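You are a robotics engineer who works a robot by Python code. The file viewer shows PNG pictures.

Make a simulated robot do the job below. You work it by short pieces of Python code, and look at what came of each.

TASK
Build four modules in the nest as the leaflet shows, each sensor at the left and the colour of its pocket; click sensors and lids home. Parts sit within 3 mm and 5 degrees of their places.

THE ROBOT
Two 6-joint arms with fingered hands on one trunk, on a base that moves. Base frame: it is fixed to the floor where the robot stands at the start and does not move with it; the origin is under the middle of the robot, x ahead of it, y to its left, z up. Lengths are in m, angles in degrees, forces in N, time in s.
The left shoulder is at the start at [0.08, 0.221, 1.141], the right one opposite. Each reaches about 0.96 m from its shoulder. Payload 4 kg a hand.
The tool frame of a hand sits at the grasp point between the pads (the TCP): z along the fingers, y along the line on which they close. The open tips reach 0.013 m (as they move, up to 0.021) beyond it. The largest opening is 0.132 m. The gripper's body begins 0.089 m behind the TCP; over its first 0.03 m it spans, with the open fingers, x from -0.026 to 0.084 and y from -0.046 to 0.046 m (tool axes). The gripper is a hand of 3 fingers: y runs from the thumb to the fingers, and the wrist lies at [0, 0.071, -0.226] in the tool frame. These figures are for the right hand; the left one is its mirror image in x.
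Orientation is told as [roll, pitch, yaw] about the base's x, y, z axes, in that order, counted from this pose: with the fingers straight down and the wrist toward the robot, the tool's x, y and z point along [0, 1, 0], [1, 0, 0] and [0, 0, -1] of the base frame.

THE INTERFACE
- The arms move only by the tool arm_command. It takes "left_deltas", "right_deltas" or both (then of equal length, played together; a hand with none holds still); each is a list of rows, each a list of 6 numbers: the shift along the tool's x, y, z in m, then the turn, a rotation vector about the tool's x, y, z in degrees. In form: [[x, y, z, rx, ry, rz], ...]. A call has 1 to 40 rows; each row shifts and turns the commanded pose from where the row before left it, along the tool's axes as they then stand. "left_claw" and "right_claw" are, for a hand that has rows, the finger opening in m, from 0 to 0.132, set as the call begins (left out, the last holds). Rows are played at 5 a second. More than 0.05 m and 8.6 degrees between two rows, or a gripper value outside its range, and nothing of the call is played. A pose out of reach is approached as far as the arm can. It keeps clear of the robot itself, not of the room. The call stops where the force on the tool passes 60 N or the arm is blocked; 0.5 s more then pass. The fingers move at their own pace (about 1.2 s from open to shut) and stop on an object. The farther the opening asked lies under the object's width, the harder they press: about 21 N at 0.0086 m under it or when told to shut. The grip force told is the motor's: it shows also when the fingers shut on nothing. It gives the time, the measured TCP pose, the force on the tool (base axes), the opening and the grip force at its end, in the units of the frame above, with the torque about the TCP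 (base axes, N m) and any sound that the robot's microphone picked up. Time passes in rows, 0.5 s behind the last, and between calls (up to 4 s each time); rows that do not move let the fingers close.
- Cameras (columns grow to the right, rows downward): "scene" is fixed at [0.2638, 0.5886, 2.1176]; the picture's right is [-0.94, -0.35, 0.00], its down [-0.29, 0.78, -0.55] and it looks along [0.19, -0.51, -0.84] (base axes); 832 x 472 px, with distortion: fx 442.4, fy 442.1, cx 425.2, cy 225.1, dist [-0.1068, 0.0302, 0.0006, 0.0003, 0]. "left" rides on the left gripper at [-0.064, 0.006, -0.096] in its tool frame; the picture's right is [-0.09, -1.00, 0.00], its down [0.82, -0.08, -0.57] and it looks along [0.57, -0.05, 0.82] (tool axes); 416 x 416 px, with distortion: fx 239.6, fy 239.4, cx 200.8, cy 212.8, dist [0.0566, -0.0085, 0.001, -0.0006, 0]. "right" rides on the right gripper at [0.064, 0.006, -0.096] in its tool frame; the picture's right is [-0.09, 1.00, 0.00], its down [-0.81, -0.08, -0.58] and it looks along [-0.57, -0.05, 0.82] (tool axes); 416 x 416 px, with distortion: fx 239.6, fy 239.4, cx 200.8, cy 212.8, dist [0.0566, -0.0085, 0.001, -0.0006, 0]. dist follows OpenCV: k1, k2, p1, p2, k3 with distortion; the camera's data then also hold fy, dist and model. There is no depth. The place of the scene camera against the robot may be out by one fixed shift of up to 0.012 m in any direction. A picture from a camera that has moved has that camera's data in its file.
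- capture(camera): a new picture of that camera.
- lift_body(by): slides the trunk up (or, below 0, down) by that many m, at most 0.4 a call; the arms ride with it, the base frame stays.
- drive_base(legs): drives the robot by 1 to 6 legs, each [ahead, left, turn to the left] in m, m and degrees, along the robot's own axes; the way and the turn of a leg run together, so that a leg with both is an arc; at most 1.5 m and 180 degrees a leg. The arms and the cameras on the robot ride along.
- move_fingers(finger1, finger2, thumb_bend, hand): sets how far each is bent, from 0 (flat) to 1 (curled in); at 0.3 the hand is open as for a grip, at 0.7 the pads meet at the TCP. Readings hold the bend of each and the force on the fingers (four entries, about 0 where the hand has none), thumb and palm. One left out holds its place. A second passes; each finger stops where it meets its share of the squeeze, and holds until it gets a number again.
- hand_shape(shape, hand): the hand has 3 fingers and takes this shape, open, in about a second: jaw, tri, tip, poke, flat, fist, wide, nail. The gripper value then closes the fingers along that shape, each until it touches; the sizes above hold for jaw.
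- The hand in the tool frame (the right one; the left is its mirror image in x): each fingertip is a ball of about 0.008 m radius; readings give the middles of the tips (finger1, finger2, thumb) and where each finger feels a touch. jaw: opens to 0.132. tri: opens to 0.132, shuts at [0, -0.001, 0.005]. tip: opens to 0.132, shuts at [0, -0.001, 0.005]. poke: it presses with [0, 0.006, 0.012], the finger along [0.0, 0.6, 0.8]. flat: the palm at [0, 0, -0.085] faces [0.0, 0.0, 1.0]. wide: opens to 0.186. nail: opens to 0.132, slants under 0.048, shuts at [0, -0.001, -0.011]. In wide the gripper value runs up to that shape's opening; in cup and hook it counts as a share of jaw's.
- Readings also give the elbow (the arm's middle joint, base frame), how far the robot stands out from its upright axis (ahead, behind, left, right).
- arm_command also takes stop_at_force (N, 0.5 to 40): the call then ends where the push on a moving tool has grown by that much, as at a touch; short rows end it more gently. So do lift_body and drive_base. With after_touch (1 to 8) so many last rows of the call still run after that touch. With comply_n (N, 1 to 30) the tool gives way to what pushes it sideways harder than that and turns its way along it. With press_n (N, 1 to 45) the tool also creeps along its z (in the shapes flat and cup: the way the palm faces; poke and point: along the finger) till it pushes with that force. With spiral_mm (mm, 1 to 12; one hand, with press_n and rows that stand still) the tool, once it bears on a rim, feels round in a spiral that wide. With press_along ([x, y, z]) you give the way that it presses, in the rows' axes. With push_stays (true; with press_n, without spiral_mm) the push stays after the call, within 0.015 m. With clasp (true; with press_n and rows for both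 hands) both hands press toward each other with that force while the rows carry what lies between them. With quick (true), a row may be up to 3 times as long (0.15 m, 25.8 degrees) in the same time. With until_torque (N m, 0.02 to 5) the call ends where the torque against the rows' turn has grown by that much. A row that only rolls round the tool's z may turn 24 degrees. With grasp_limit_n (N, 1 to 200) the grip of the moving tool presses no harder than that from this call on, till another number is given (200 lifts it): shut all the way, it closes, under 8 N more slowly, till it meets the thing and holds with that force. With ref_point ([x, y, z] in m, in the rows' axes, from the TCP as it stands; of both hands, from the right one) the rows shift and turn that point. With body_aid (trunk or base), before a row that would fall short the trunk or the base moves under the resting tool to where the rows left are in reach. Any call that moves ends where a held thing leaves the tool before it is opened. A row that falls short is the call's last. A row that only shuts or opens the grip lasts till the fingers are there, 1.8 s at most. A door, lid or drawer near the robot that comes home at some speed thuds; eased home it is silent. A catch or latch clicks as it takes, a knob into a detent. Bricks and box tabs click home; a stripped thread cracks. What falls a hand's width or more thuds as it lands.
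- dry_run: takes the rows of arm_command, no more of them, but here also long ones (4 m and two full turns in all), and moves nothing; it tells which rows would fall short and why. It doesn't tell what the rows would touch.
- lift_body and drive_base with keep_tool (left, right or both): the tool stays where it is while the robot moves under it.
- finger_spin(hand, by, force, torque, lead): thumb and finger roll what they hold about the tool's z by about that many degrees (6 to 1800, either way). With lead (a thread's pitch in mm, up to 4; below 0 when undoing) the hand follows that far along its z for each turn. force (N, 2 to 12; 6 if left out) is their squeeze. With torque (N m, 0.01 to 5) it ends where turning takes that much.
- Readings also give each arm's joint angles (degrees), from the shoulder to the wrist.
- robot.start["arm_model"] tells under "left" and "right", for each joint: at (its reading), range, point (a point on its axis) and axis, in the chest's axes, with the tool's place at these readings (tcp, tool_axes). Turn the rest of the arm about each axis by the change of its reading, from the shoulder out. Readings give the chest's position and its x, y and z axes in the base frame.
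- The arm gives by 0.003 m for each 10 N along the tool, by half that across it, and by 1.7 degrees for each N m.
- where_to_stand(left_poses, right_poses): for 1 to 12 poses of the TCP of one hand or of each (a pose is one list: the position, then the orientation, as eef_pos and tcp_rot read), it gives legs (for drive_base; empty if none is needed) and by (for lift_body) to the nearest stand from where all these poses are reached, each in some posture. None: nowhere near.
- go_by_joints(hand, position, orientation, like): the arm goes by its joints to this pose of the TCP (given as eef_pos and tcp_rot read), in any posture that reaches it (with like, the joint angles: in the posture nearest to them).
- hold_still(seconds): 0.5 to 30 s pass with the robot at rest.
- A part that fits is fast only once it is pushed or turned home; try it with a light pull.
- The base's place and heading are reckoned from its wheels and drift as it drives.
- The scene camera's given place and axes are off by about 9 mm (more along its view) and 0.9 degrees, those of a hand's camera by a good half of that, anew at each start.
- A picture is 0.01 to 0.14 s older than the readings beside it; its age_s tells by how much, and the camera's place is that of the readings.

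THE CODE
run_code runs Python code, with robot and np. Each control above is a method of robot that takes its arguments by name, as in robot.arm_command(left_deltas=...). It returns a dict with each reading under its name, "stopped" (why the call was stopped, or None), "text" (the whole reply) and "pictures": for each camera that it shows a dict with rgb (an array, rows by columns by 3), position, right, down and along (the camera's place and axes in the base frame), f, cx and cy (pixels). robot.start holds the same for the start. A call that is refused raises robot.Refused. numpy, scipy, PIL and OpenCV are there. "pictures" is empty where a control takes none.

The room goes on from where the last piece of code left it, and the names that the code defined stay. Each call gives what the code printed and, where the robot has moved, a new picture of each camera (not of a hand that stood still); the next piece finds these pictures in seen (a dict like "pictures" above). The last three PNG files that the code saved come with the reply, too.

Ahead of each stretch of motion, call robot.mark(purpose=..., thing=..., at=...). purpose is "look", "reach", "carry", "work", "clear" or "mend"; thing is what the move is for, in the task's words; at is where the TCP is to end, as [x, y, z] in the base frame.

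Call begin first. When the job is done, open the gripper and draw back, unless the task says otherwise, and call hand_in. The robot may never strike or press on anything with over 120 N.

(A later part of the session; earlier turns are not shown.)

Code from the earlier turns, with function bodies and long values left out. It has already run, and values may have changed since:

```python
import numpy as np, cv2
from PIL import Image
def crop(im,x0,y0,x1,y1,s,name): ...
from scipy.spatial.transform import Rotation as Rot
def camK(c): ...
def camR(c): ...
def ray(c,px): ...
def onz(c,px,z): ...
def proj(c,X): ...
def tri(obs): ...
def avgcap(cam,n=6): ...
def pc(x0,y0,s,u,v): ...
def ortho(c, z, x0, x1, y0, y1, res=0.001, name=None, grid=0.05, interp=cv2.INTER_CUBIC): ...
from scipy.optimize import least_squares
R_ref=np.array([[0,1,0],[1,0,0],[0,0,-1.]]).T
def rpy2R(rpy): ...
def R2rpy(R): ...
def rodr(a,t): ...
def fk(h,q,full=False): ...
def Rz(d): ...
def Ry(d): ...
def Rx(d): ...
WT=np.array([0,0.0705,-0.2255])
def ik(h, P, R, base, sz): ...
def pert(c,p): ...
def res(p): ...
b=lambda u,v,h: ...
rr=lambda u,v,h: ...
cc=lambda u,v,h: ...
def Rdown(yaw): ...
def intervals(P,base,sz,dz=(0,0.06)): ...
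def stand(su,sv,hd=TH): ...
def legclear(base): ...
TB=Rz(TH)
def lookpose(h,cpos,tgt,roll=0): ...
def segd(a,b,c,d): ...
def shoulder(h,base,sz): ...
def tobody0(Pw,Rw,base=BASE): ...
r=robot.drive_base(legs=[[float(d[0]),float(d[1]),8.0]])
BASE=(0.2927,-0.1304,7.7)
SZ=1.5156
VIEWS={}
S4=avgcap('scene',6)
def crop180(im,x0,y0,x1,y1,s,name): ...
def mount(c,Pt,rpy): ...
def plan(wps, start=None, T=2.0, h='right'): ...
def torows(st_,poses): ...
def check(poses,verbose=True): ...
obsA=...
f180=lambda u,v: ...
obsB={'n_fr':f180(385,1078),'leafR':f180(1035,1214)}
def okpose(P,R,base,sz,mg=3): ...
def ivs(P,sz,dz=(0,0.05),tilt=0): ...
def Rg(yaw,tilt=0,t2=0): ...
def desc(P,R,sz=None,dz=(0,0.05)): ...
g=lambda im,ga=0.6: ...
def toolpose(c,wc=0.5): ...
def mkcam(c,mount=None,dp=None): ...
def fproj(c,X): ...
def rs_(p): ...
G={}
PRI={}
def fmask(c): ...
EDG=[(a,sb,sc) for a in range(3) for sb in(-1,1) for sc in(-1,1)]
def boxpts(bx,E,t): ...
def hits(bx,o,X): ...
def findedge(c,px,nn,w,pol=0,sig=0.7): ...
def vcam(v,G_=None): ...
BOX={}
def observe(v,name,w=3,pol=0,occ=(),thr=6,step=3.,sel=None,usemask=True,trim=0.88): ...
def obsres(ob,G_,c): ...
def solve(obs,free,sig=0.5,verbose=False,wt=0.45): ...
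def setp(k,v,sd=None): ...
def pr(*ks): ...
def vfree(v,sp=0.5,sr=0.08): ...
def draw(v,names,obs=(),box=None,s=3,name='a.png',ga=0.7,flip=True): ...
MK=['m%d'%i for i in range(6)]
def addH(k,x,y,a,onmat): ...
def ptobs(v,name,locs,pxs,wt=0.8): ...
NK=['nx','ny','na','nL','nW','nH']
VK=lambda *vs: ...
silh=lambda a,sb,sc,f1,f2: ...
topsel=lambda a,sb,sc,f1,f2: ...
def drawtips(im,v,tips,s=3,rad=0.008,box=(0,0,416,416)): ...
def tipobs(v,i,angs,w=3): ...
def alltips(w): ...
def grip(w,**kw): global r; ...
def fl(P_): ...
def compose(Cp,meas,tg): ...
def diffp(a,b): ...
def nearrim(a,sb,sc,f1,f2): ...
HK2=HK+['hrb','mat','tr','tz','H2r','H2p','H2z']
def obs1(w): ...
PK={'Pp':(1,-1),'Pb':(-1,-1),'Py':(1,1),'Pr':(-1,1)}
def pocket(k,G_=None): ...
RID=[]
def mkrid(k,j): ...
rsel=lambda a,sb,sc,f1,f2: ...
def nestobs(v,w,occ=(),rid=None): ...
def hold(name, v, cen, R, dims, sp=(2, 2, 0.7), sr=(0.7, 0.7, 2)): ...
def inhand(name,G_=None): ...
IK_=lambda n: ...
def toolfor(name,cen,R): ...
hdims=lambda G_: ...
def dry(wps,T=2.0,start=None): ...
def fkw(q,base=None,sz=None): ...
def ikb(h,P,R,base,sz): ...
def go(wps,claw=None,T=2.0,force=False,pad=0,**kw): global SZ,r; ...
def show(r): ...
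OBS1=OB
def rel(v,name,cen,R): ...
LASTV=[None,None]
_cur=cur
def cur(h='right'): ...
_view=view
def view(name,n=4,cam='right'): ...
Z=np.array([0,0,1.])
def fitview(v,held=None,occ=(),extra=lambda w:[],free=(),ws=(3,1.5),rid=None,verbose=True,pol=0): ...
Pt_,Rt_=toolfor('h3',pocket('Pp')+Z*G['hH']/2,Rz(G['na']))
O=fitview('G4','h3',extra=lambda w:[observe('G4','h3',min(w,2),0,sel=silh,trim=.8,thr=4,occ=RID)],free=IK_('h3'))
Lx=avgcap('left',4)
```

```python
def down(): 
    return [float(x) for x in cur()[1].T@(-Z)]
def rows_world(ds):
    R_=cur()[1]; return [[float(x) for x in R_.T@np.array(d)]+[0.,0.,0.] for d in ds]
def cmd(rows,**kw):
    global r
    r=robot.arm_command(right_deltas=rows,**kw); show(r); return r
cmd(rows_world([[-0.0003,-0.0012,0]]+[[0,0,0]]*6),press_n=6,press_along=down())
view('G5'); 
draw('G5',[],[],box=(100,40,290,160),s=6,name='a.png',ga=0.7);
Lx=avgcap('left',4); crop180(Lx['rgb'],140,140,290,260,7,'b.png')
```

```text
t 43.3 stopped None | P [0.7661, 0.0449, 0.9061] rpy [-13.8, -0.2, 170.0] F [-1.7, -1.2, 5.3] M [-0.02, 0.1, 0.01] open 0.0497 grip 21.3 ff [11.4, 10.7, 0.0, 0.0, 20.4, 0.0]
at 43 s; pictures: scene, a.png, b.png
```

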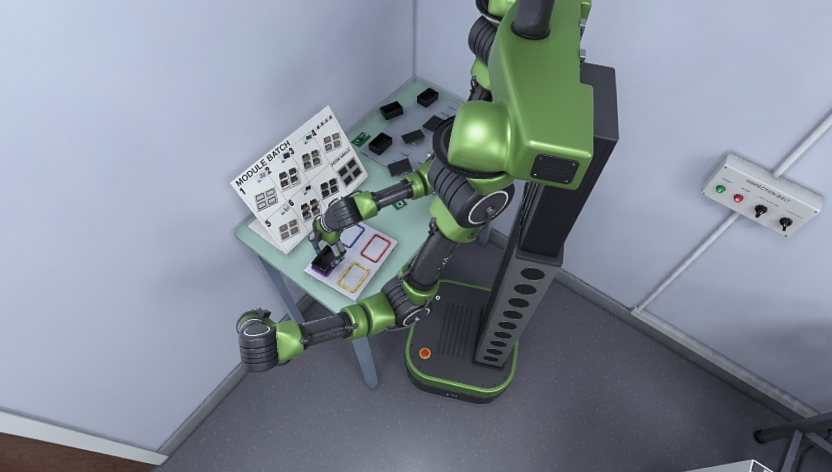

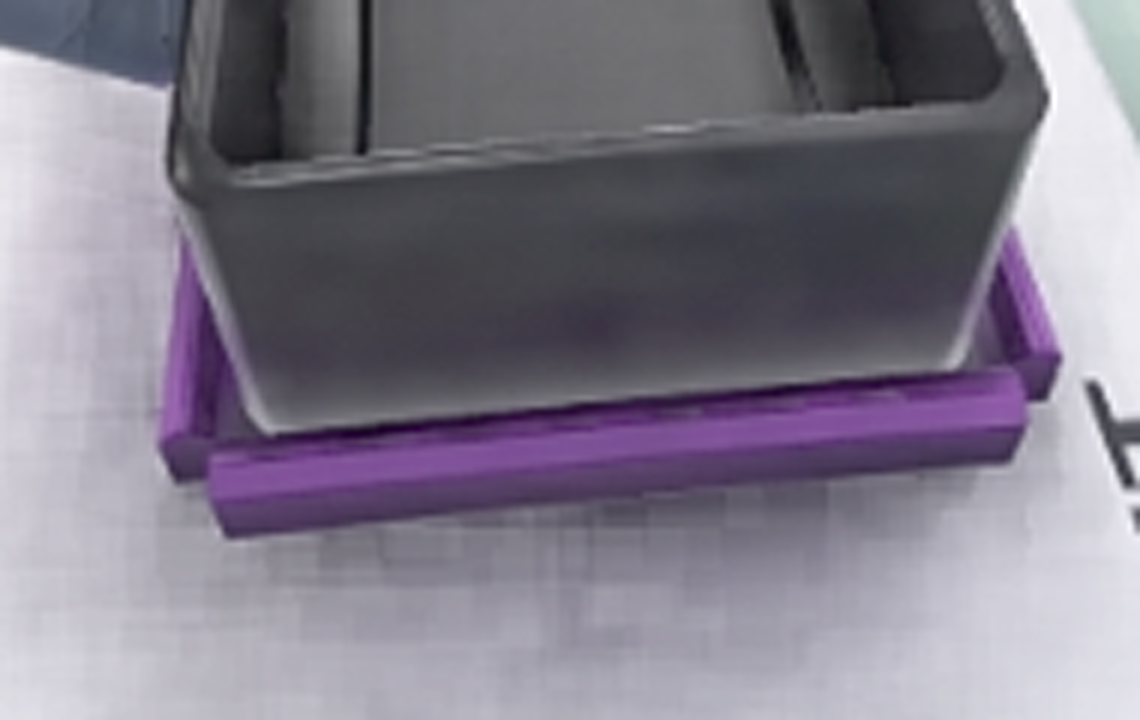

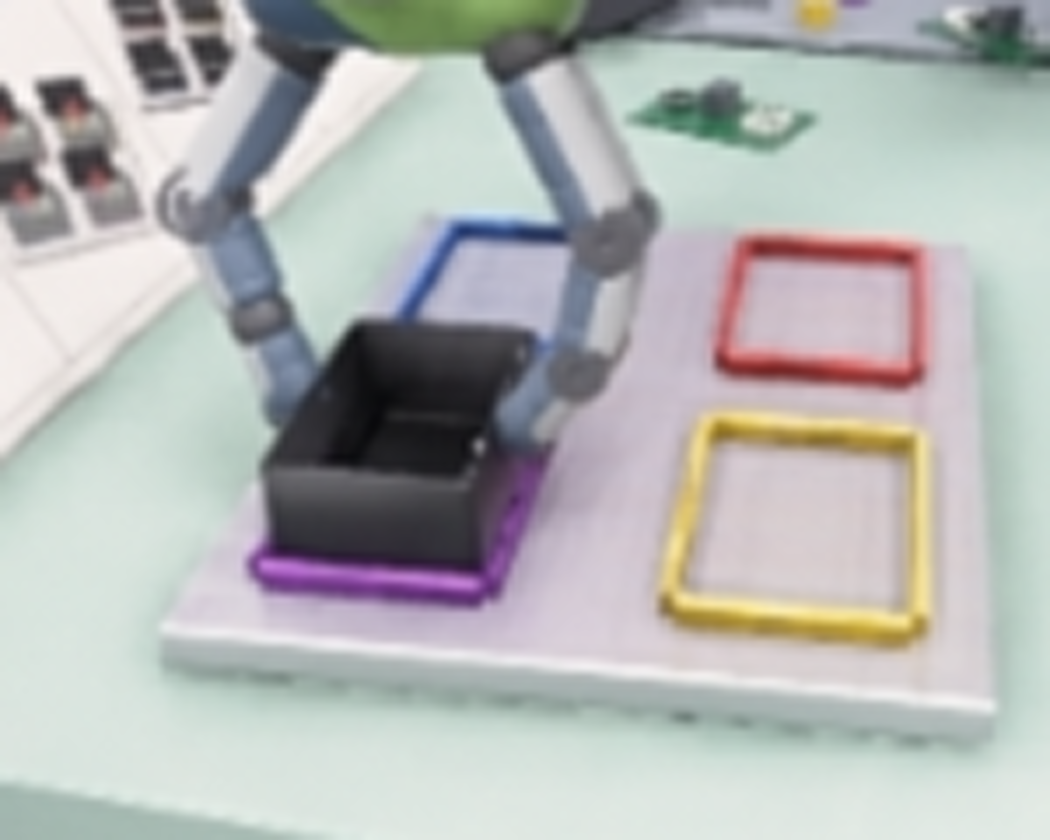

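```python
setp('rch',0.002,0.0007)
def ridgeobs(v,k,j,w,occ=(),step=8,thr=12):
    def pts(G_,idx,t):
        R=Rz(G_['na']+90*j); d,l=(G_['pW'],G_['pL']) if j%2==0 else (G_['pL'],G_['pW'])
        cs=np.array([[0,0],[0,G_['rh']-G_['rch']],[G_['rch'],G_['rh']],[G_['rw'],G_['rh']],[G_['rw'],0]])
        return pocket(k,G_)+np.c_[t*l/2,d/2+cs[idx,0],cs[idx,1]]@R.T
    c=vcam(v); X=pts(G,np.arange(5),np.zeros(5)); d=(X-c['position'])@Rz(G['na']+90*j); an=np.arctan2(d[:,1],-d[:,2])
    e=pts(G,np.array([0,0]),np.array([-.8,.8]))
    if ((e-c['position'])@c['along']).min()<0.02: return None
    n=int(np.clip(np.linalg.norm(np.diff(fproj(c,e),axis=0))/step,3,30)); t=np.tile(np.linspace(-.8,.8,n),2); idx=np.repeat([an.argmin(),an.argmax()],n)
    X=pts(G,idx,t); px=fproj(c,X); tg=fproj(c,pts(G,idx,t+.01))-px; tg/=np.linalg.norm(tg,axis=1,keepdims=True); nn=np.stack([-tg[:,1],tg[:,0]],1)
    nn*=np.sign(((px-fproj(c,pts(G,idx[::-1],t)))*nn).sum(1))[:,None]
    dz=(X-c['position'])@c['along']; ok=(px>3).all(1)&(px<412).all(1)&(np.linalg.norm(X-c['position'],axis=1)<dz*1.75)
    ok&=fmask(VIEWS[v])[np.clip(px[:,1].astype(int),0,415),np.clip(px[:,0].astype(int),0,415)]==0
    for o in list(occ)+RID:
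        if o!=k+str(j):
            b=BOX[o](G,c); ok&=~hits((b[0],b[1],np.array(b[2])+(0.002 if o not in RID else 0),b[3]),c['position'],X)
    if not ok.any(): return None
    me,stg=findedge(VIEWS[v],px[ok],nn[ok],w,np.ones(3)/3); kk=stg>thr
    if not kk.any(): return None
    idx,t,nn,me=idx[ok][kk],t[ok][kk],nn[ok][kk],me[kk]
    return dict(v=v,name=k+str(j),me=me,fn=lambda G_,c:((fproj(c,pts(G_,idx,t))-me)*nn).sum(1))
def nestobs(v,w,occ=(),rid=None):
    return [observe(v,'nest',w,0,occ,sel=topsel,step=8)]+[ridgeobs(v,k[:2],int(k[2]),w,occ) for k in (rid or RID)]
def contact(v,name,zf,sd=0.0004):
    def fn(G_,c):
        b=BOX[name](G_,c); return np.array([(b[0][2]-b[2][2]-zf(G_))/sd/4]*6)
    return dict(v=v,name='contact',fn=fn)
zplate=lambda G_:G_['zt']+G_['nH']
NK2=NK+['pv','pu','pL','pW','rw','rh','rch','pov','pou']
for k in('h3_r0','h3_r1','h3_t0','h3_t2'): G[k]=0
G['h3_t1']=1
for con in(0,1):
  for w in(2.5,1.5):
    ON=nestobs('A',w)+nestobs('B',w)+[o for v in('G2','G3','G5') for o in nestobs(v,w,['h3'])]
    OH=[observe('F','h3',1.5,1,sel=silh,trim=.8,thr=4),observe('G3','h3',1.5,0,sel=silh,trim=.8,thr=4)]
    CT=[contact('G5','h3',zplate),contact('F','h3',lambda G_:G_['zt'])] if con else []
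    solve(OBS1+ON+OH+CT,MK+HK2+NK2+IK_('h3')+VK('A','B','C','D','E','F','G2','G3','G5'),verbose=w==1.5 and con==1)
  pr(*MK);pr('zt','hL','hW','hH','mat');pr(*NK2);pr(*IK_('h3'))
  for v in('G3','G5'): rel(v,'h3',pocket('Pp')+Z*G['hH']/2,Rz(G['na']))
for v in('A','B','C','D','E','F','G2','G3','G5'): print(v,np.round([G[k] for k in vfree(v)],2))
for v,pts_ in(('C',((300,350),(830,378))),('D',((400,633),(930,640),(1045,692),(1240,1090))),('E',((430,592),(1180,605)))):
    print(v,[np.round(TB.T@onz(vcam(v),f180(*p),G['zt']),3)[:2] for p in pts_])
```

```text
m0=-0.3531(0.1168)  m1=-0.8041(0.1290)  m2=-0.6373(0.1109)  m3=-4.3100(0.3491)  m4=0.0826(0.3573)  m5=-1.1886(0.6758)
zt=0.8648(0.0008)  hL=0.0806(0.0006)  hW=0.0538(0.0003)  hH=0.0317(0.0006)  mat=0.0049(0.0005)
nx=0.7045(0.0005)  ny=-0.0030(0.0007)  na=80.1823(0.1241)  nL=0.2483(0.0010)  nW=0.1995(0.0007)  nH=0.0091(0.0010)  pv=0.1245(0.0004)  pu=0.1044(0.0004)  pL=0.0831(0.0005)  pW=0.0562(0.0004)  rw=0.0041(0.0002)  rh=0.0061(0.0004)  rch=0.0004(0.0004)  pov=0.0007(0.0004)  pou=-0.0003(0.0002)
h3_t0=0.2699(0.4581)  h3_t1=1.1773(0.1784)  h3_t2=0.0379(0.5878)  h3_r0=-0.3743(0.4495)  h3_r1=0.3391(0.3785)  h3_r2=-0.2213(0.2232)
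held - target [mm, target axes] [-1.49 -0.94 10.44] rot [-0.15  0.6   0.24]
held - target [mm, target axes] [-1.25 -0.03  3.87] rot [-0.03 -0.62 -0.15]
A nest:79/0.12 Pp0:7/0.07 Pp1:6/0.06 Pp2:8/0.13 Pp3:6/0.11 Pb0:12/0.10 Pb1:8/0.04 Pb2:12/0.12 Pb3:6/0.11 Py0:8/0.14 Py1:5/0.11 Py2:8/0.11 Py3:6/0.81 Pr0:14/0.23 Pr1:10/0.08 Pr2:12/0.12 Pr3:8/0.27
B nest:21/0.14 Pb1:11/0.10 Pb2:14/0.18 Pb3:7/0.16
C H1:72/0.17 H2:53/0.25 tip0:11/1.28 tip1:9/0.20 tip2:13/0.23
D H2:35/0.28 H3:73/0.13 H4:115/0.11 tip1:12/0.35 tip2:14/0.63
E H2:22/0.08 H3:147/0.14 H4:50/0.14 tip0:12/1.14 tip1:12/0.20 tip2:13/0.40
F h3:118/0.31 contact:6/0.04
G2 Pp1:18/0.18 Py0:14/0.07 Py1:14/0.08 Py2:18/0.19 Py3:2/0.28
G3 nest:1/0.25 Pp1:11/0.11 Py0:3/0.44 Py1:8/0.12 Py2:14/0.15 Py3:2/1.19 h3:116/0.45
G5 nest:3/1.08 Pp1:10/0.21 Py0:2/0.05 Py1:6/0.12 Py2:14/0.29 contact:6/1.89
m0=-0.3654(0.1166)  m1=-0.8401(0.1276)  m2=-0.6069(0.1112)  m3=-4.2439(0.3505)  m4=0.0901(0.3574)  m5=-1.2868(0.6757)
zt=0.8647(0.0008)  hL=0.0806(0.0006)  hW=0.0539(0.0003)  hH=0.0320(0.0006)  mat=0.0049(0.0005)
nx=0.7046(0.0005)  ny=-0.0031(0.0007)  na=80.1497(0.1243)  nL=0.2482(0.0010)  nW=0.1993(0.0007)  nH=0.0098(0.0010)  pv=0.1244(0.0004)  pu=0.1042(0.0004)  pL=0.0830(0.0005)  pW=0.0561(0.0004)  rw=0.0041(0.0002)  rh=0.0061(0.0004)  rch=0.0004(0.0004)  pov=0.0007(0.0004)  pou=-0.0003(0.0002)
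h3_t0=0.3327(0.4594)  h3_t1=1.1670(0.1787)  h3_t2=-0.0054(0.5878)  h3_r0=-0.3705(0.4505)  h3_r1=0.2556(0.3745)  h3_r2=-0.2470(0.2235)
held - target [mm, target axes] [-1.23 -0.81  9.74] rot [-0.14  0.52  0.25]
held - target [mm, target axes] [-0.91  0.15  3.02] rot [-0.02 -0.7  -0.15]
A [ 0.02 -0.01  0.01  0.06  0.17  0.  ]
B [-0.01 -0.   -0.    0.05 -0.06 -0.02]
C [ 0.02  0.   -0.   -0.04  0.15 -0.09]
D [-0.02  0.02 -0.04  0.23 -0.23 -0.18]
E [ 0.01 -0.03  0.04 -0.19  0.07  0.35]
F [ 0.    0.   -0.   -0.    0.   -0.03]
G2 [ 0.   -0.01  0.01  0.24  0.06 -0.1 ]
G3 [ 0.01  0.02  0.   -0.23  0.22  0.36]
G5 [ 0.    0.01 -0.02 -0.13 -0.39 -0.3 ]
C [array([ 1.061, -0.112]), array([ 1.066, -0.379])]
D [array([ 1.07 , -0.458]), array([ 1.071, -0.64 ]), array([ 1.049, -0.669]), array([ 0.945, -0.667])]
E [array([ 1.07 , -0.495]), array([ 1.071, -0.668])]
at 43 s; pictures: none, as the robot has not moved
```

```python
def rbe(rb,E):
    E=np.array(E)
    if np.ndim(rb)==0: return np.full(len(E),rb)
    bot=((E[:,0]==0)&(E[:,2]==-1))|((E[:,0]==1)&(E[:,1]==-1))|(E[:,0]==2)
    return np.where(bot,rb[1],rb[0])
def boxpts(bx,E,t):
    cen,R,h,rb=bx; E=np.array(E); a=E[:,0]; loc=np.zeros((len(t),3)); i=np.arange(len(t)); h=np.array(h); q=rbe(rb,E)
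    loc[i,a]=t*(h[a]-q); loc[i,(a+1)%3]=E[:,1]*(h[(a+1)%3]-q); loc[i,(a+2)%3]=E[:,2]*(h[(a+2)%3]-q)
    return loc@R.T+cen
def observe(v,name,w=3,pol=0,occ=(),thr=6,step=3.,sel=None,usemask=True,trim=0.88):
    c=vcam(v); bx=BOX[name](G,c); cen,R,h,rb=bx; o=R.T@(c['position']-cen); E=[];T=[]
    for a,sb,sc in EDG:
        b,cq=(a+1)%3,(a+2)%3; f1=sb*o[b]>h[b]; f2=sc*o[cq]>h[cq]
        use=(f1!=f2) if sel is None else sel(a,sb,sc,f1,f2)
        if not use: continue
        X=boxpts(bx,[(a,sb,sc)]*2,np.array([-1.,1]))
        if ((X-c['position'])@c['along']).min()<0.02: continue
        n=int(np.clip(np.linalg.norm(np.diff(fproj(c,X),axis=0))/step,3,40)); E+=[(a,sb,sc)]*n; T+=list(np.linspace(-trim,trim,n))
    if not E: return None
    E=np.array(E);T=np.array(T); X=boxpts(bx,E,T); px=fproj(c,X); tg=fproj(c,boxpts(bx,E,T+0.01))-px; tg/=np.linalg.norm(tg,axis=1,keepdims=True)
    nn=np.stack([-tg[:,1],tg[:,0]],1); inn=cen+((X-cen)*R.T[E[:,0]]).sum(1,keepdims=True)*R.T[E[:,0]]
    nn*=np.sign(((px-fproj(c,X+0.05*(inn-X)))*nn).sum(1))[:,None]
    out=np.cross(R.T[E[:,0]],X-c['position']); out/=np.linalg.norm(out,axis=1,keepdims=True); out*=np.sign(((X-inn)*out).sum(1))[:,None]
    X=X+out*rbe(rb,E)[:,None]; px=fproj(c,X); dz=(X-c['position'])@c['along']
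    ok=(px>3).all(1)&(px<412).all(1)&(np.linalg.norm((X-c['position']),axis=1)<dz*1.75)
    if usemask: ok&=fmask(VIEWS[v])[np.clip(px[:,1].astype(int),0,415),np.clip(px[:,0].astype(int),0,415)]==0
    for k in occ:
        if k!=name: ok&=~hits(BOX[k](G,c),c['position'],X)
    if ok.sum()==0: return None
    me,stg=findedge(VIEWS[v],px[ok],nn[ok],w,pol); k=stg>thr
    if k.sum()==0: return None
    return dict(v=v,name=name,E=E[ok][k],T=T[ok][k],me=me[k],nn=nn[ok][k],out=out[ok][k])
def obsres(ob,G_,c):
    if 'fn' in ob: return ob['fn'](G_,c)
    bx=BOX[ob['name']](G_,c); X=boxpts(bx,ob['E'],ob['T'])+ob['out']*rbe(bx[3],ob['E'])[:,None]
    return ((fproj(c,X)-ob['me'])*ob['nn']).sum(1)
setp('hrb2',0.003,0.0015); G['zt']-=0.0025; G['nH']+=0.0025; G['hH']+=0.0025; PRI['nH']=(0.011,0.003); G['h3_t2']=-1.25; PRI['h3_t2']=(-1,2)
hdims=lambda G_:((G_['hL']/2,G_['hW']/2,G_['hH']/2),(G_['hrb'],G_['hrb2']))
def mkH(k,onmat):
    BOX[k]=lambda G,c:(np.array([G[k+'x'],G[k+'y'],G['zt']+onmat*G['mat']+G.get(k+'z',0)+G['hH']/2]),Rz(G[k+'a'])@Ry(G.get(k+'p',0))@Rx(G.get(k+'r',0)),)+hdims(G)
for k,m in(('H1',1),('H2',0),('H3',0),('H4',1)): mkH(k,m)
def heldbox(name,dims):
    def f(G_,c):
        t,R_=inhand(name,G_); h,rb=dims(G_); return c['Pt']+c['Rt']@t,c['Rt']@R_,h,rb
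    BOX[name]=f
heldbox('h3',hdims); HK2=HK2+['hrb2']; PRI['H2z']=(0.002,0.002)
for w in(2.5,1.5):
    OBS1=[o for o in obs1(w) if o and o['name']!='nest']
    ON=nestobs('A',w)+nestobs('B',w)+[o for v in('G2','G3','G5') for o in nestobs(v,w,['h3'])]
    OH=[observe('F','h3',w,1,sel=silh,trim=.8,thr=4),observe('G3','h3',w,0,sel=silh,trim=.8,thr=4)]
    CT=[contact('G5','h3',zplate),contact('F','h3',lambda G_:G_['zt'])]
    solve(OBS1+ON+OH+CT,MK+HK2+NK2+IK_('h3')+VK('A','B','C','D','E','F','G2','G3','G5'),verbose=w==1.5)
pr(*MK);pr(*HK2);pr(*NK2);pr(*IK_('h3'))
for v in('G3','G5'): rel(v,'h3',pocket('Pp')+Z*G['hH']/2,Rz(G['na']))
draw('B',['nest'],box=(270,0,350,80),s=10,name='a.png',ga=1);draw('E',['H3'],box=(100,60,280,270),s=5,name='b.png',ga=.6);
```

```text
A nest:79/0.12 Pp0:7/0.07 Pp1:6/0.07 Pp2:8/0.13 Pp3:6/0.12 Pb0:12/0.10 Pb1:8/0.04 Pb2:12/0.13 Pb3:6/0.11 Py0:8/0.16 Py1:5/0.12 Py2:8/0.11 Py3:6/0.80 Pr0:14/0.25 Pr1:10/0.06 Pr2:12/0.12 Pr3:8/0.28
B nest:21/0.13 Pb1:11/0.12 Pb2:14/0.18 Pb3:7/0.15
C H1:69/0.12 H2:58/0.23 tip0:11/1.16 tip1:9/0.27 tip2:13/0.29
D H2:32/0.39 H3:70/0.16 H4:115/0.11 tip1:12/0.30 tip2:14/0.55
E H2:22/0.05 H3:142/0.15 H4:49/0.16 tip0:12/1.19 tip1:12/0.17 tip2:13/0.40
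F h3:115/0.28 contact:6/0.09
G2 Pp1:18/0.18 Py0:14/0.06 Py1:14/0.08 Py2:18/0.20 Py3:2/0.28
G3 nest:1/0.27 Pp1:11/0.10 Py0:3/0.48 Py1:8/0.12 Py2:14/0.16 Py3:2/1.21 h3:115/0.60
G5 nest:3/1.13 Pp1:10/0.22 Py0:2/0.03 Py1:6/0.10 Py2:14/0.30 contact:6/0.48
m0=-0.3456(0.1186)  m1=-0.8528(0.1274)  m2=-0.6335(0.1110)  m3=-4.1982(0.3499)  m4=0.0809(0.3638)  m5=-1.4441(0.9146)
H1x=0.8169(0.0010)  H1y=-0.4836(0.0007)  H1a=74.9147(0.6763)  H2x=0.8528(0.0008)  H2y=-0.6800(0.0006)  H2a=46.9561(0.6203)  H3x=0.8345(0.0007)  H3y=-0.8124(0.0004)  H3a=-7.3322(0.2113)  H4x=0.7452(0.0005)  H4y=-0.8077(0.0005)  H4a=69.4852(0.1788)  zt=0.8626(0.0012)  hL=0.0813(0.0006)  hW=0.0541(0.0003)  hH=0.0336(0.0008)  hrb=0.0010(0.0005)  mat=0.0043(0.0005)  tr=0.0082(0.0002)  tz=-0.0000(0.0009)  H2r=2.2068(0.7583)  H2p=4.2720(0.8631)  H2z=0.0028(0.0008)  hrb2=0.0043(0.0012)
nx=0.7046(0.0005)  ny=-0.0033(0.0007)  na=80.1720(0.1241)  nL=0.2481(0.0009)  nW=0.1992(0.0007)  nH=0.0121(0.0009)  pv=0.1244(0.0004)  pu=0.1042(0.0004)  pL=0.0830(0.0005)  pW=0.0560(0.0004)  rw=0.0042(0.0002)  rh=0.0061(0.0004)  rch=0.0004(0.0004)  pov=0.0007(0.0004)  pou=-0.0003(0.0002)
h3_t0=0.6063(0.5602)  h3_t1=1.1481(0.1822)  h3_t2=-1.1979(0.9680)  h3_r0=-0.3802(0.4582)  h3_r1=0.1761(0.3657)  h3_r2=-0.3297(0.2245)
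held - target [mm, target axes] [-0.87 -0.78  7.51] rot [-0.15  0.44  0.14]
held - target [mm, target axes] [-0.51  0.2   0.77] rot [-0.02 -0.78 -0.25]
at 43 s; pictures: a.png, b.png
```

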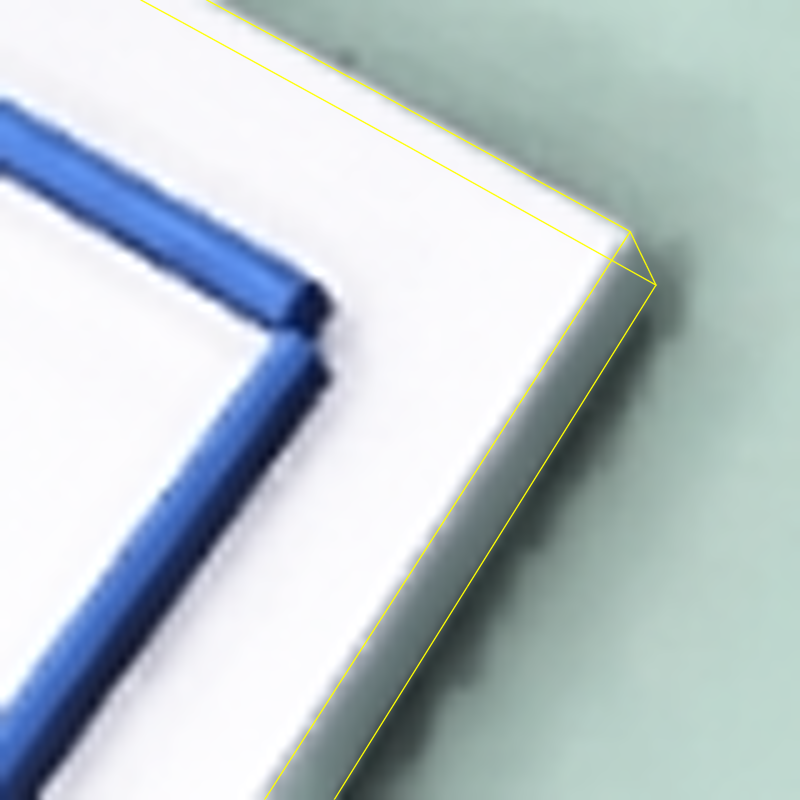

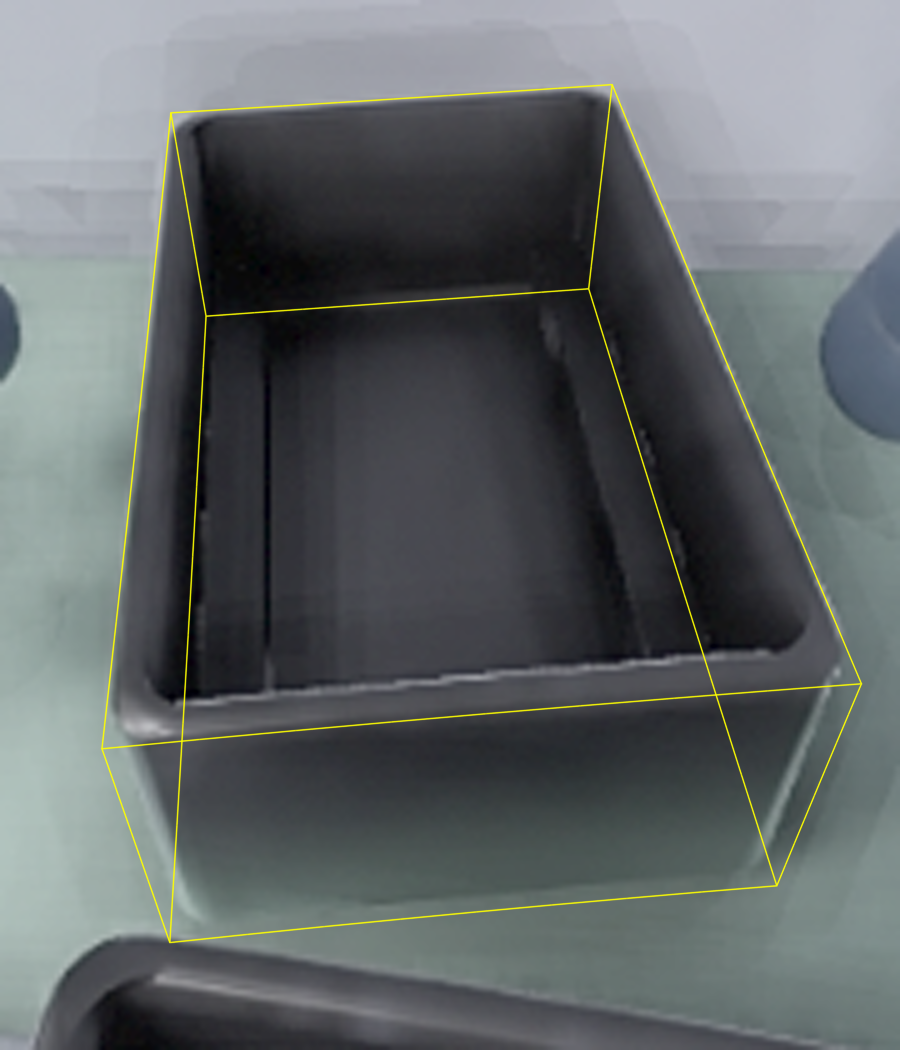

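```python
ZT=G['zt']; UW=1.072; VW=-0.67
lr=TB.T@onz(vcam('B'),obsB['leafR'],ZT); ll=TB.T@onz(vcam('A'),obsA['leafL'],ZT); print(lr,ll)
HP=np.array([[0,0,0],[0,0.065,-0.035],[0,-0.065,-0.035],[0.07,0.006,-0.096],[0,0,-0.115],[0,0.035,-0.18],WT]); HRAD=np.array([0.045,0.022,0.018,0.022,0.05,0.05,0.06])
def roomclear(P_,R_,r0=0.045):
    X=(P_+HP@R_.T)@TB; rad=HRAD.copy(); rad[0]=r0
    d=np.minimum(UW-X[:,0],X[:,1]-VW)-rad
    e=np.array([0.479,0,0.878]); n=np.array([-0.878,0,0.479]); Y=X-np.array([min(lr[0],ll[0]),0,ZT])
    s_=Y@e; dl=np.sqrt(np.maximum(Y@n,0)**2+np.maximum(s_-0.31,0)**2+np.maximum(np.maximum(lr[1]-X[:,1],X[:,1]-ll[1]),0)**2)-rad
    return min(d.min(),dl.min())
def margins(P_,R_):
    B=Rz(BASE[2]); S=np.array([BASE[0],BASE[1],SZ])+B@np.array([0.0796,-0.221,0]); W=P_+R_@WT; d=np.linalg.norm(W-S); ex=max(0,d-0.7145)
    o=ikb('right',P_-(W-S)/d*ex,R_,BASE,SZ); q=o[1]
    lim=np.interp(q[0],[0,5,15,45,60,72,80],[-66,-30,-22.5,-22.5,-30,-45,-66])
    return np.array([107-abs(q[0]),q[1]-lim,147-q[3],115+q[5],-q[5]-15,172-abs(q[6]),(0.7145-d)*600+3]),q
def X2pose(x): return np.array(x[:3]),Rg(x[3],x[4],x[5])
def pose2X(P_,R_,yaw0):
    e=Rot.from_matrix(R_@R_ref.T@np.eye(3)); M=np.diag([1,-1,-1.])  # solve yaw,t1,t2
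    f=lambda a:Rot.from_matrix(Rg(*a).T@R_).as_rotvec(); y0=R2rpy(R_)[2]
    a=least_squares(f,[y0,0,0]).x; a[0]+=360*np.round((yaw0-a[0])/360); return np.r_[P_,a]
def yawside(P_,R_):
    # yaw unwrapped so that it is continuous with the wrist's last joint
    q=margins(P_,R_)[1]; return pose2X(P_,R_,BASE[2]-q[0]-q[6])
def transit(a,b,zmin,K=5,mg=5,r0=0.045,cl=0.015,init=None,verbose=True):
    xa,xb=yawside(*a),yawside(*b); sc=np.array([0.044]*3+[8.]*3); t=np.linspace(0,1,K+2)[1:-1,None]
    x0=xa+(xb-xa)*t; x0[:,2]=np.maximum(x0[:,2],zmin)
    if init is not None: x0=x0+init(t)
    def dense(x):
        W=np.vstack([xa,x.reshape(K,6)*sc,xb]); u=np.linspace(0,K+1,3*(K+1)+1)
        return W,np.stack([np.interp(u,np.arange(K+2),W[:,i]) for i in range(6)],1)
    def f(x):
        W,D=dense(x); o=[(np.diff(W,axis=0)/sc).ravel()*0.5,(np.diff(W,2,axis=0)/sc).ravel()*0.5,np.maximum(zmin-W[1:-1,2],0)*2000]
        for xx in D[1:-1]:
            P_,R_=X2pose(xx); m,q=margins(P_,R_); m[5]=172-abs(q[6]+360*np.round((BASE[2]-q[0]-xx[3]-q[6])/360))
            o.append(np.maximum(mg-m,0)*1.0); o.append([max(cl-roomclear(P_,R_,r0),0)*500])
        return np.concatenate(o)
    s_=least_squares(f,(x0/sc).ravel(),max_nfev=25,ftol=1e-3,diff_step=1e-4); W,D=dense(s_.x)
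    if verbose: print(np.round(W*[1e3,1e3,1e3,1,1,1]).astype(int).tolist())
    return [X2pose(x) for x in D[1:]]
def check(poses,verbose=True):
    M=[margins(*p) for p in poses]; qs=np.array([m[1] for m in M]); mm=np.array([m[0] for m in M]).min(0); cl=min(roomclear(*p,0.02) for p in poses)
    if verbose: print('rows',len(poses),'margins',np.round(mm).astype(int),'max step %.1f'%(np.abs(np.diff(qs,axis=0)).max() if len(qs)>1 else 0),'room %.3f'%cl,'q_end',np.round(qs[-1]).astype(int))
    return (mm.min() if cl>0 else -1),qs
b2=BOX['H2'](G,None)
for t1 in(10,15,20):
    Rh=Rg(G['H2a'],t1); Ph=b2[0]+Z*0.006-Rh@[0,0,0.005]+Rh@[0.004,0,0]; print(t1,np.round(margins(Ph,Rh)[0]),round(roomclear(Ph,Rh,0.02),3),round(roomclear(Ph+Z*.05,Rh,0.02),3))
Rh=Rg(G['H2a'],15); Ph=b2[0]+Z*0.006-Rh@[0,0,0.005]+Rh@[0.004,0,0]
P0,R0c=cur(); up=(P0+Z*0.05,R0c); pre=(Ph+[-0.02,0.012,0.05],Rh)
import time; t0=time.time(); tr_=transit(up,pre,0.96,r0=0.02); print(time.time()-t0)
st_,po=plan([up+(0.025,)]+tr_); check(po)
```

```text
[ 0.86158067 -0.10706726  0.86256555] [0.85953107 0.31598947 0.86256555]
10 [ 70.  49.  91.  29.  71. 104.  31.] 0.013 0.013
15 [ 71.  45.  86.  31.  69. 107.  38.] 0.027 0.027
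20 [ 71.  42.  82.  34.  66. 110.  44.] 0.03 0.03
[[766, 44, 956, 170, 14, 0], [776, -74, 960, 149, 14, 0], [787, -192, 960, 129, 14, 0], [797, -310, 960, 108, 14, 0], [808, -428, 960, 88, 15, 0], [818, -546, 960, 67, 15, 0], [829, -665, 942, 47, 15, 0]]
0.32826709747314453
rows 21 margins [65 21 36 23 49 61 67] max step 6.9 room 0.027 q_end [ 36  17   0  77 -42 -92 -73]
at 43 s; pictures: none, as the robot has not moved
```

```python
def release(w,h=0.045,thing='',v=0.022,dxy=(0,0)):
    global r
    P0,R0c=cur(); tg=P0+[dxy[0],dxy[1],h]; robot.mark(purpose='clear',thing=thing,at=fl(tg))
    st_,poses=plan([(P0+Z*h*0.6,R0c,v),(tg,R0c,v)],T=1); check(poses); rows=[[0.]*6]+torows(st_,poses)
    d=robot.dry_run(right_deltas=rows)
    if 'every row is in reach' not in d['text']: print(d['text']); raise RuntimeError('short')
    r=robot.arm_command(right_deltas=rows,right_claw=float(w)); show(r)
release(0.068,0.045,'first housing')
view('G6')
robot.mark(purpose='reach',thing='second housing',at=fl(Ph))
pre=(Ph+[-0.015,0.009,0.052],Rh)
go(transit(cur(),pre,0.958,r0=0.02),claw=0.104)
view('I1')
def mkPH(k):
    n='H'+k; 
    for a,sd in(('u',0.6),('v',0.6),('a',0.7)): setp(n+a,0,sd)
    BOX[n]=lambda G_,c:(pocket(k,G_)+Rz(G_['na'])@np.array([G_[n+'v']*1e-3,G_[n+'u']*1e-3,G_['hH']/2]),Rz(G_['na']+G_[n+'a']))+hdims(G_)
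    return [n+a for a in 'uva']
for k in PK: mkPH(k)
draw('G6',['HPp'],name='a.png',ga=.7); draw('I1',['H2'],name='b.png',ga=.6);
```

```text
rows 4 margins [65 76 58 46 49 60 79] max step 2.6 room 0.084 q_end [ -42   10    0   89  -30  -69 -112]
t 45.7 stopped None | P [0.7652, 0.0424, 0.9503] rpy [-13.7, -0.1, 170.0] F [0.3, -0.2, 0.0] M [0.03, 0.0, 0.04] open 0.0669 grip 0.0 ff [0.0, 0.0, 0.1, 0.0, 0.1, 0.0]
[[765, 42, 951, 170, 14, 0], [777, -76, 958, 149, 14, 0], [788, -194, 958, 129, 14, 0], [800, -313, 958, 108, 14, 0], [811, -431, 958, 88, 15, 0], [823, -549, 958, 67, 15, 0], [834, -668, 944, 47, 15, 0]]
rows 19 margins [65 21 37 23 55 61 65] max step 6.8 room 0.023 q_end [ 36  18   0  76 -42 -92 -72]
t 50.6 stopped None | P [0.8353, -0.6663, 0.94] rpy [-14.9, -0.2, 47.2] F [-0.1, 0.2, 0.2] M [-0.02, -0.02, -0.01] open 0.1028 grip 0.0 ff [0.0, 0.0, 0.0, 0.0, 0.0, 0.0]
   err mm/deg [ 1.3  1.2 -4. ] [ 0.21 -0.06  0.24]
at 51 s; pictures: scene, right, a.png, b.png
```

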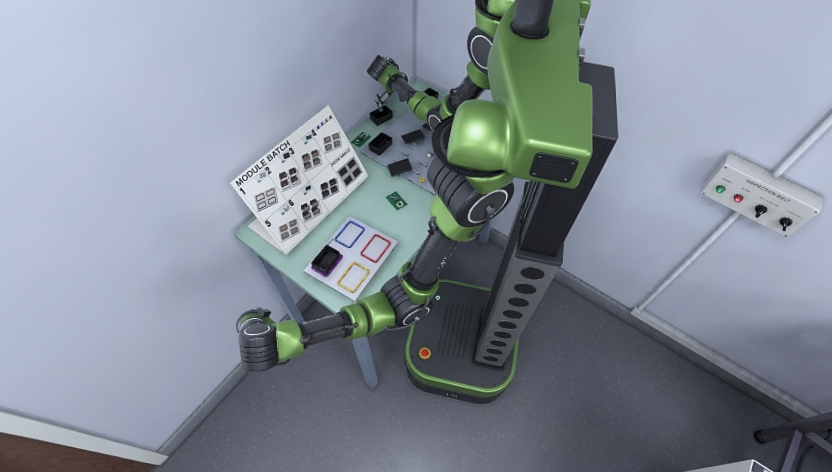

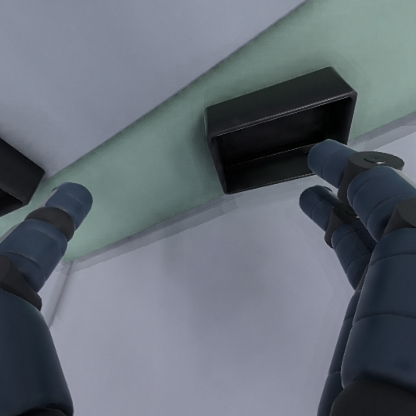

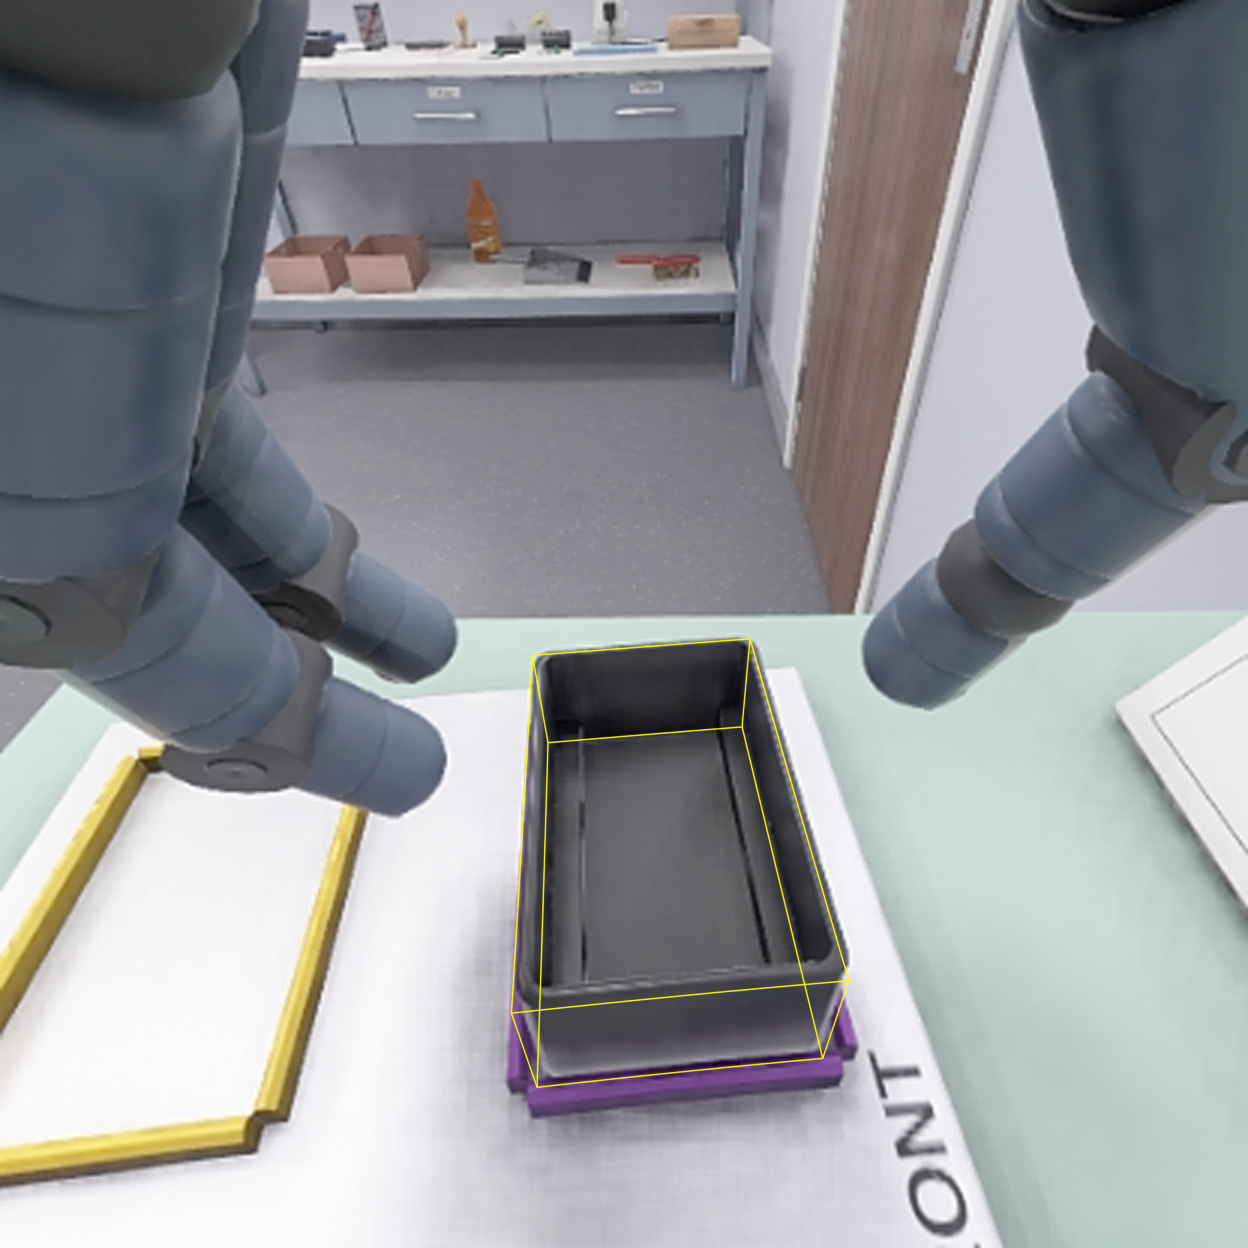

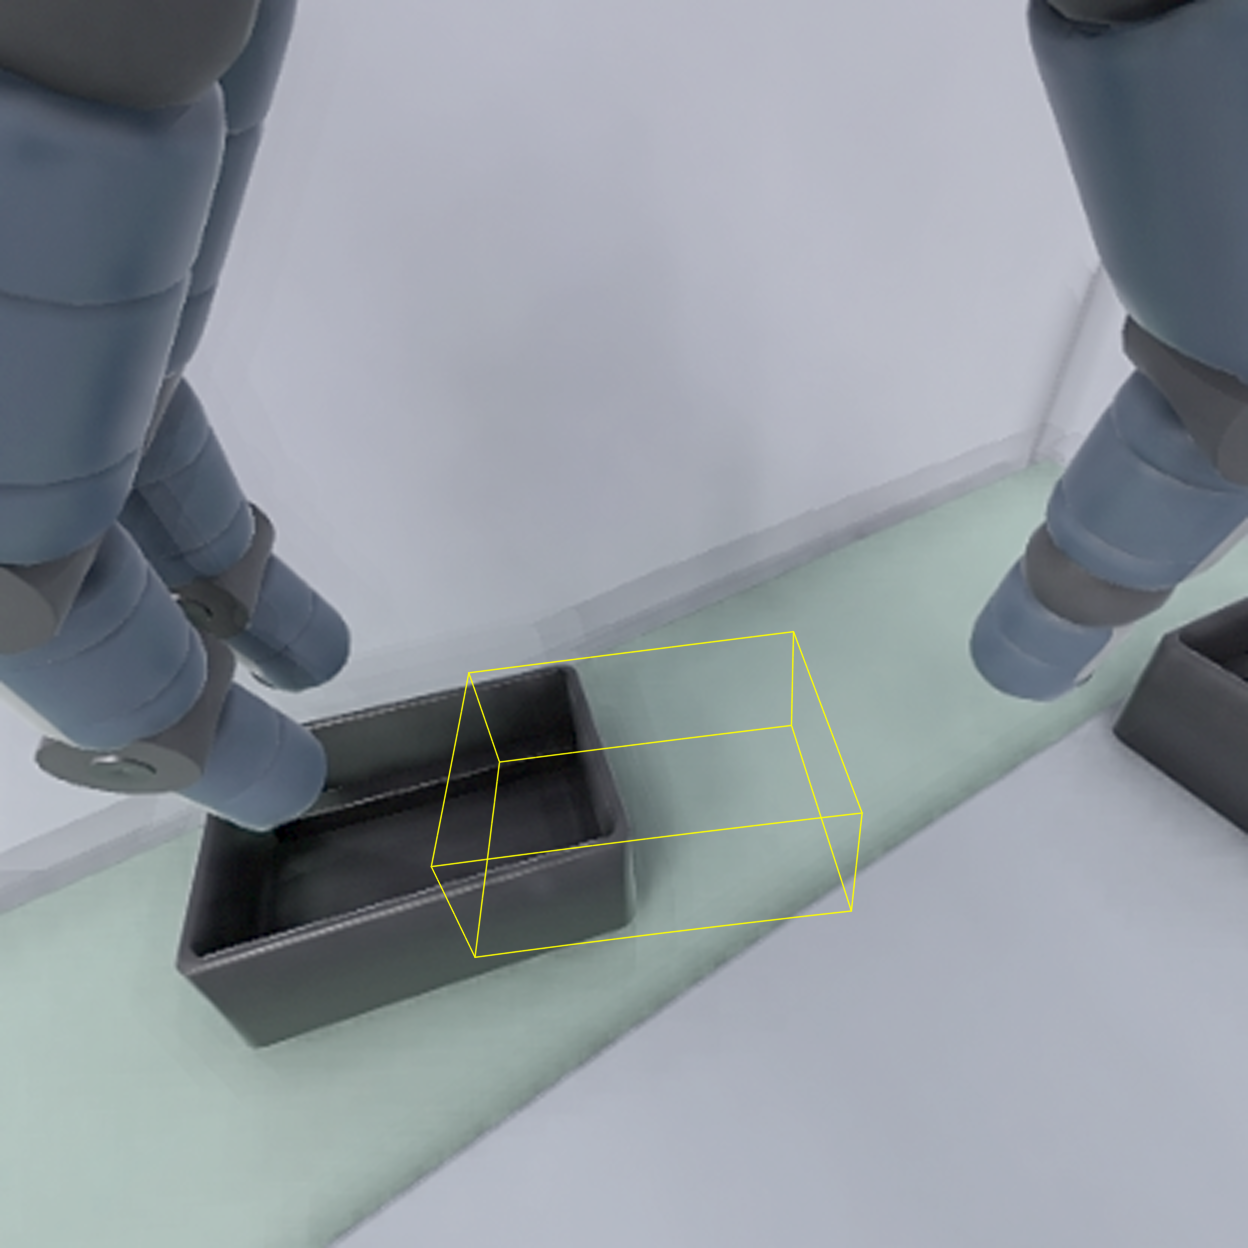

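```python
S5=avgcap('scene',4)
a=cv2.resize(S4['rgb'][70:200,340:470],None,fx=5,fy=5,interpolation=cv2.INTER_CUBIC); b_=cv2.resize(S5['rgb'][70:200,340:470],None,fx=5,fy=5,interpolation=cv2.INTER_CUBIC)
Image.fromarray(np.hstack([a,b_])).save('a.png')
c=vcam('I1'); q=onz(c,np.array([f180(*p) for p in((178,968),(630,836),(574,662))]),ZT+0.033); print(np.round(q,4))
cen=(q[0]+q[2])/2; d=q[0]-q[1]; 
def newH(k,cen,a,onmat=0):
    setp(k+'x',cen[0],0.02);setp(k+'y',cen[1],0.02);setp(k+'a',a,10); mkH(k,onmat)
newH('H2n',cen,np.degrees(np.arctan2(d[1],d[0])))
def fitobj(v,names,free,ws=(6,3,1.5),pol=1,occ=(),thr=4,sel=None,verbose=True):
    for w in ws:
        O=[observe(v,k,w,pol,occ,sel=sel or silh,trim=.8,thr=thr) for k in names]; solve(O,free,verbose=verbose and w==ws[-1])
    if verbose: pr(*free)
    return O
O=fitobj('I1',['H2n'],['H2nx','H2ny','H2na']); print(TB.T@BOX['H2n'](G,None)[0])
draw('I1',['H2n','H4'],O,name='b.png',ga=.6);
```

```text
[[ 0.8793 -0.5929  0.8956]
 [ 0.839  -0.6614  0.8956]
 [ 0.8837 -0.6878  0.8956]]
I1 H2n:108/0.33
H2nx=0.8806(0.0001)  H2ny=-0.6395(0.0002)  H2na=60.2743(0.3225)
[ 1.021473   -0.37553928  0.8793637 ]
at 51 s; pictures: a.png, b.png
```

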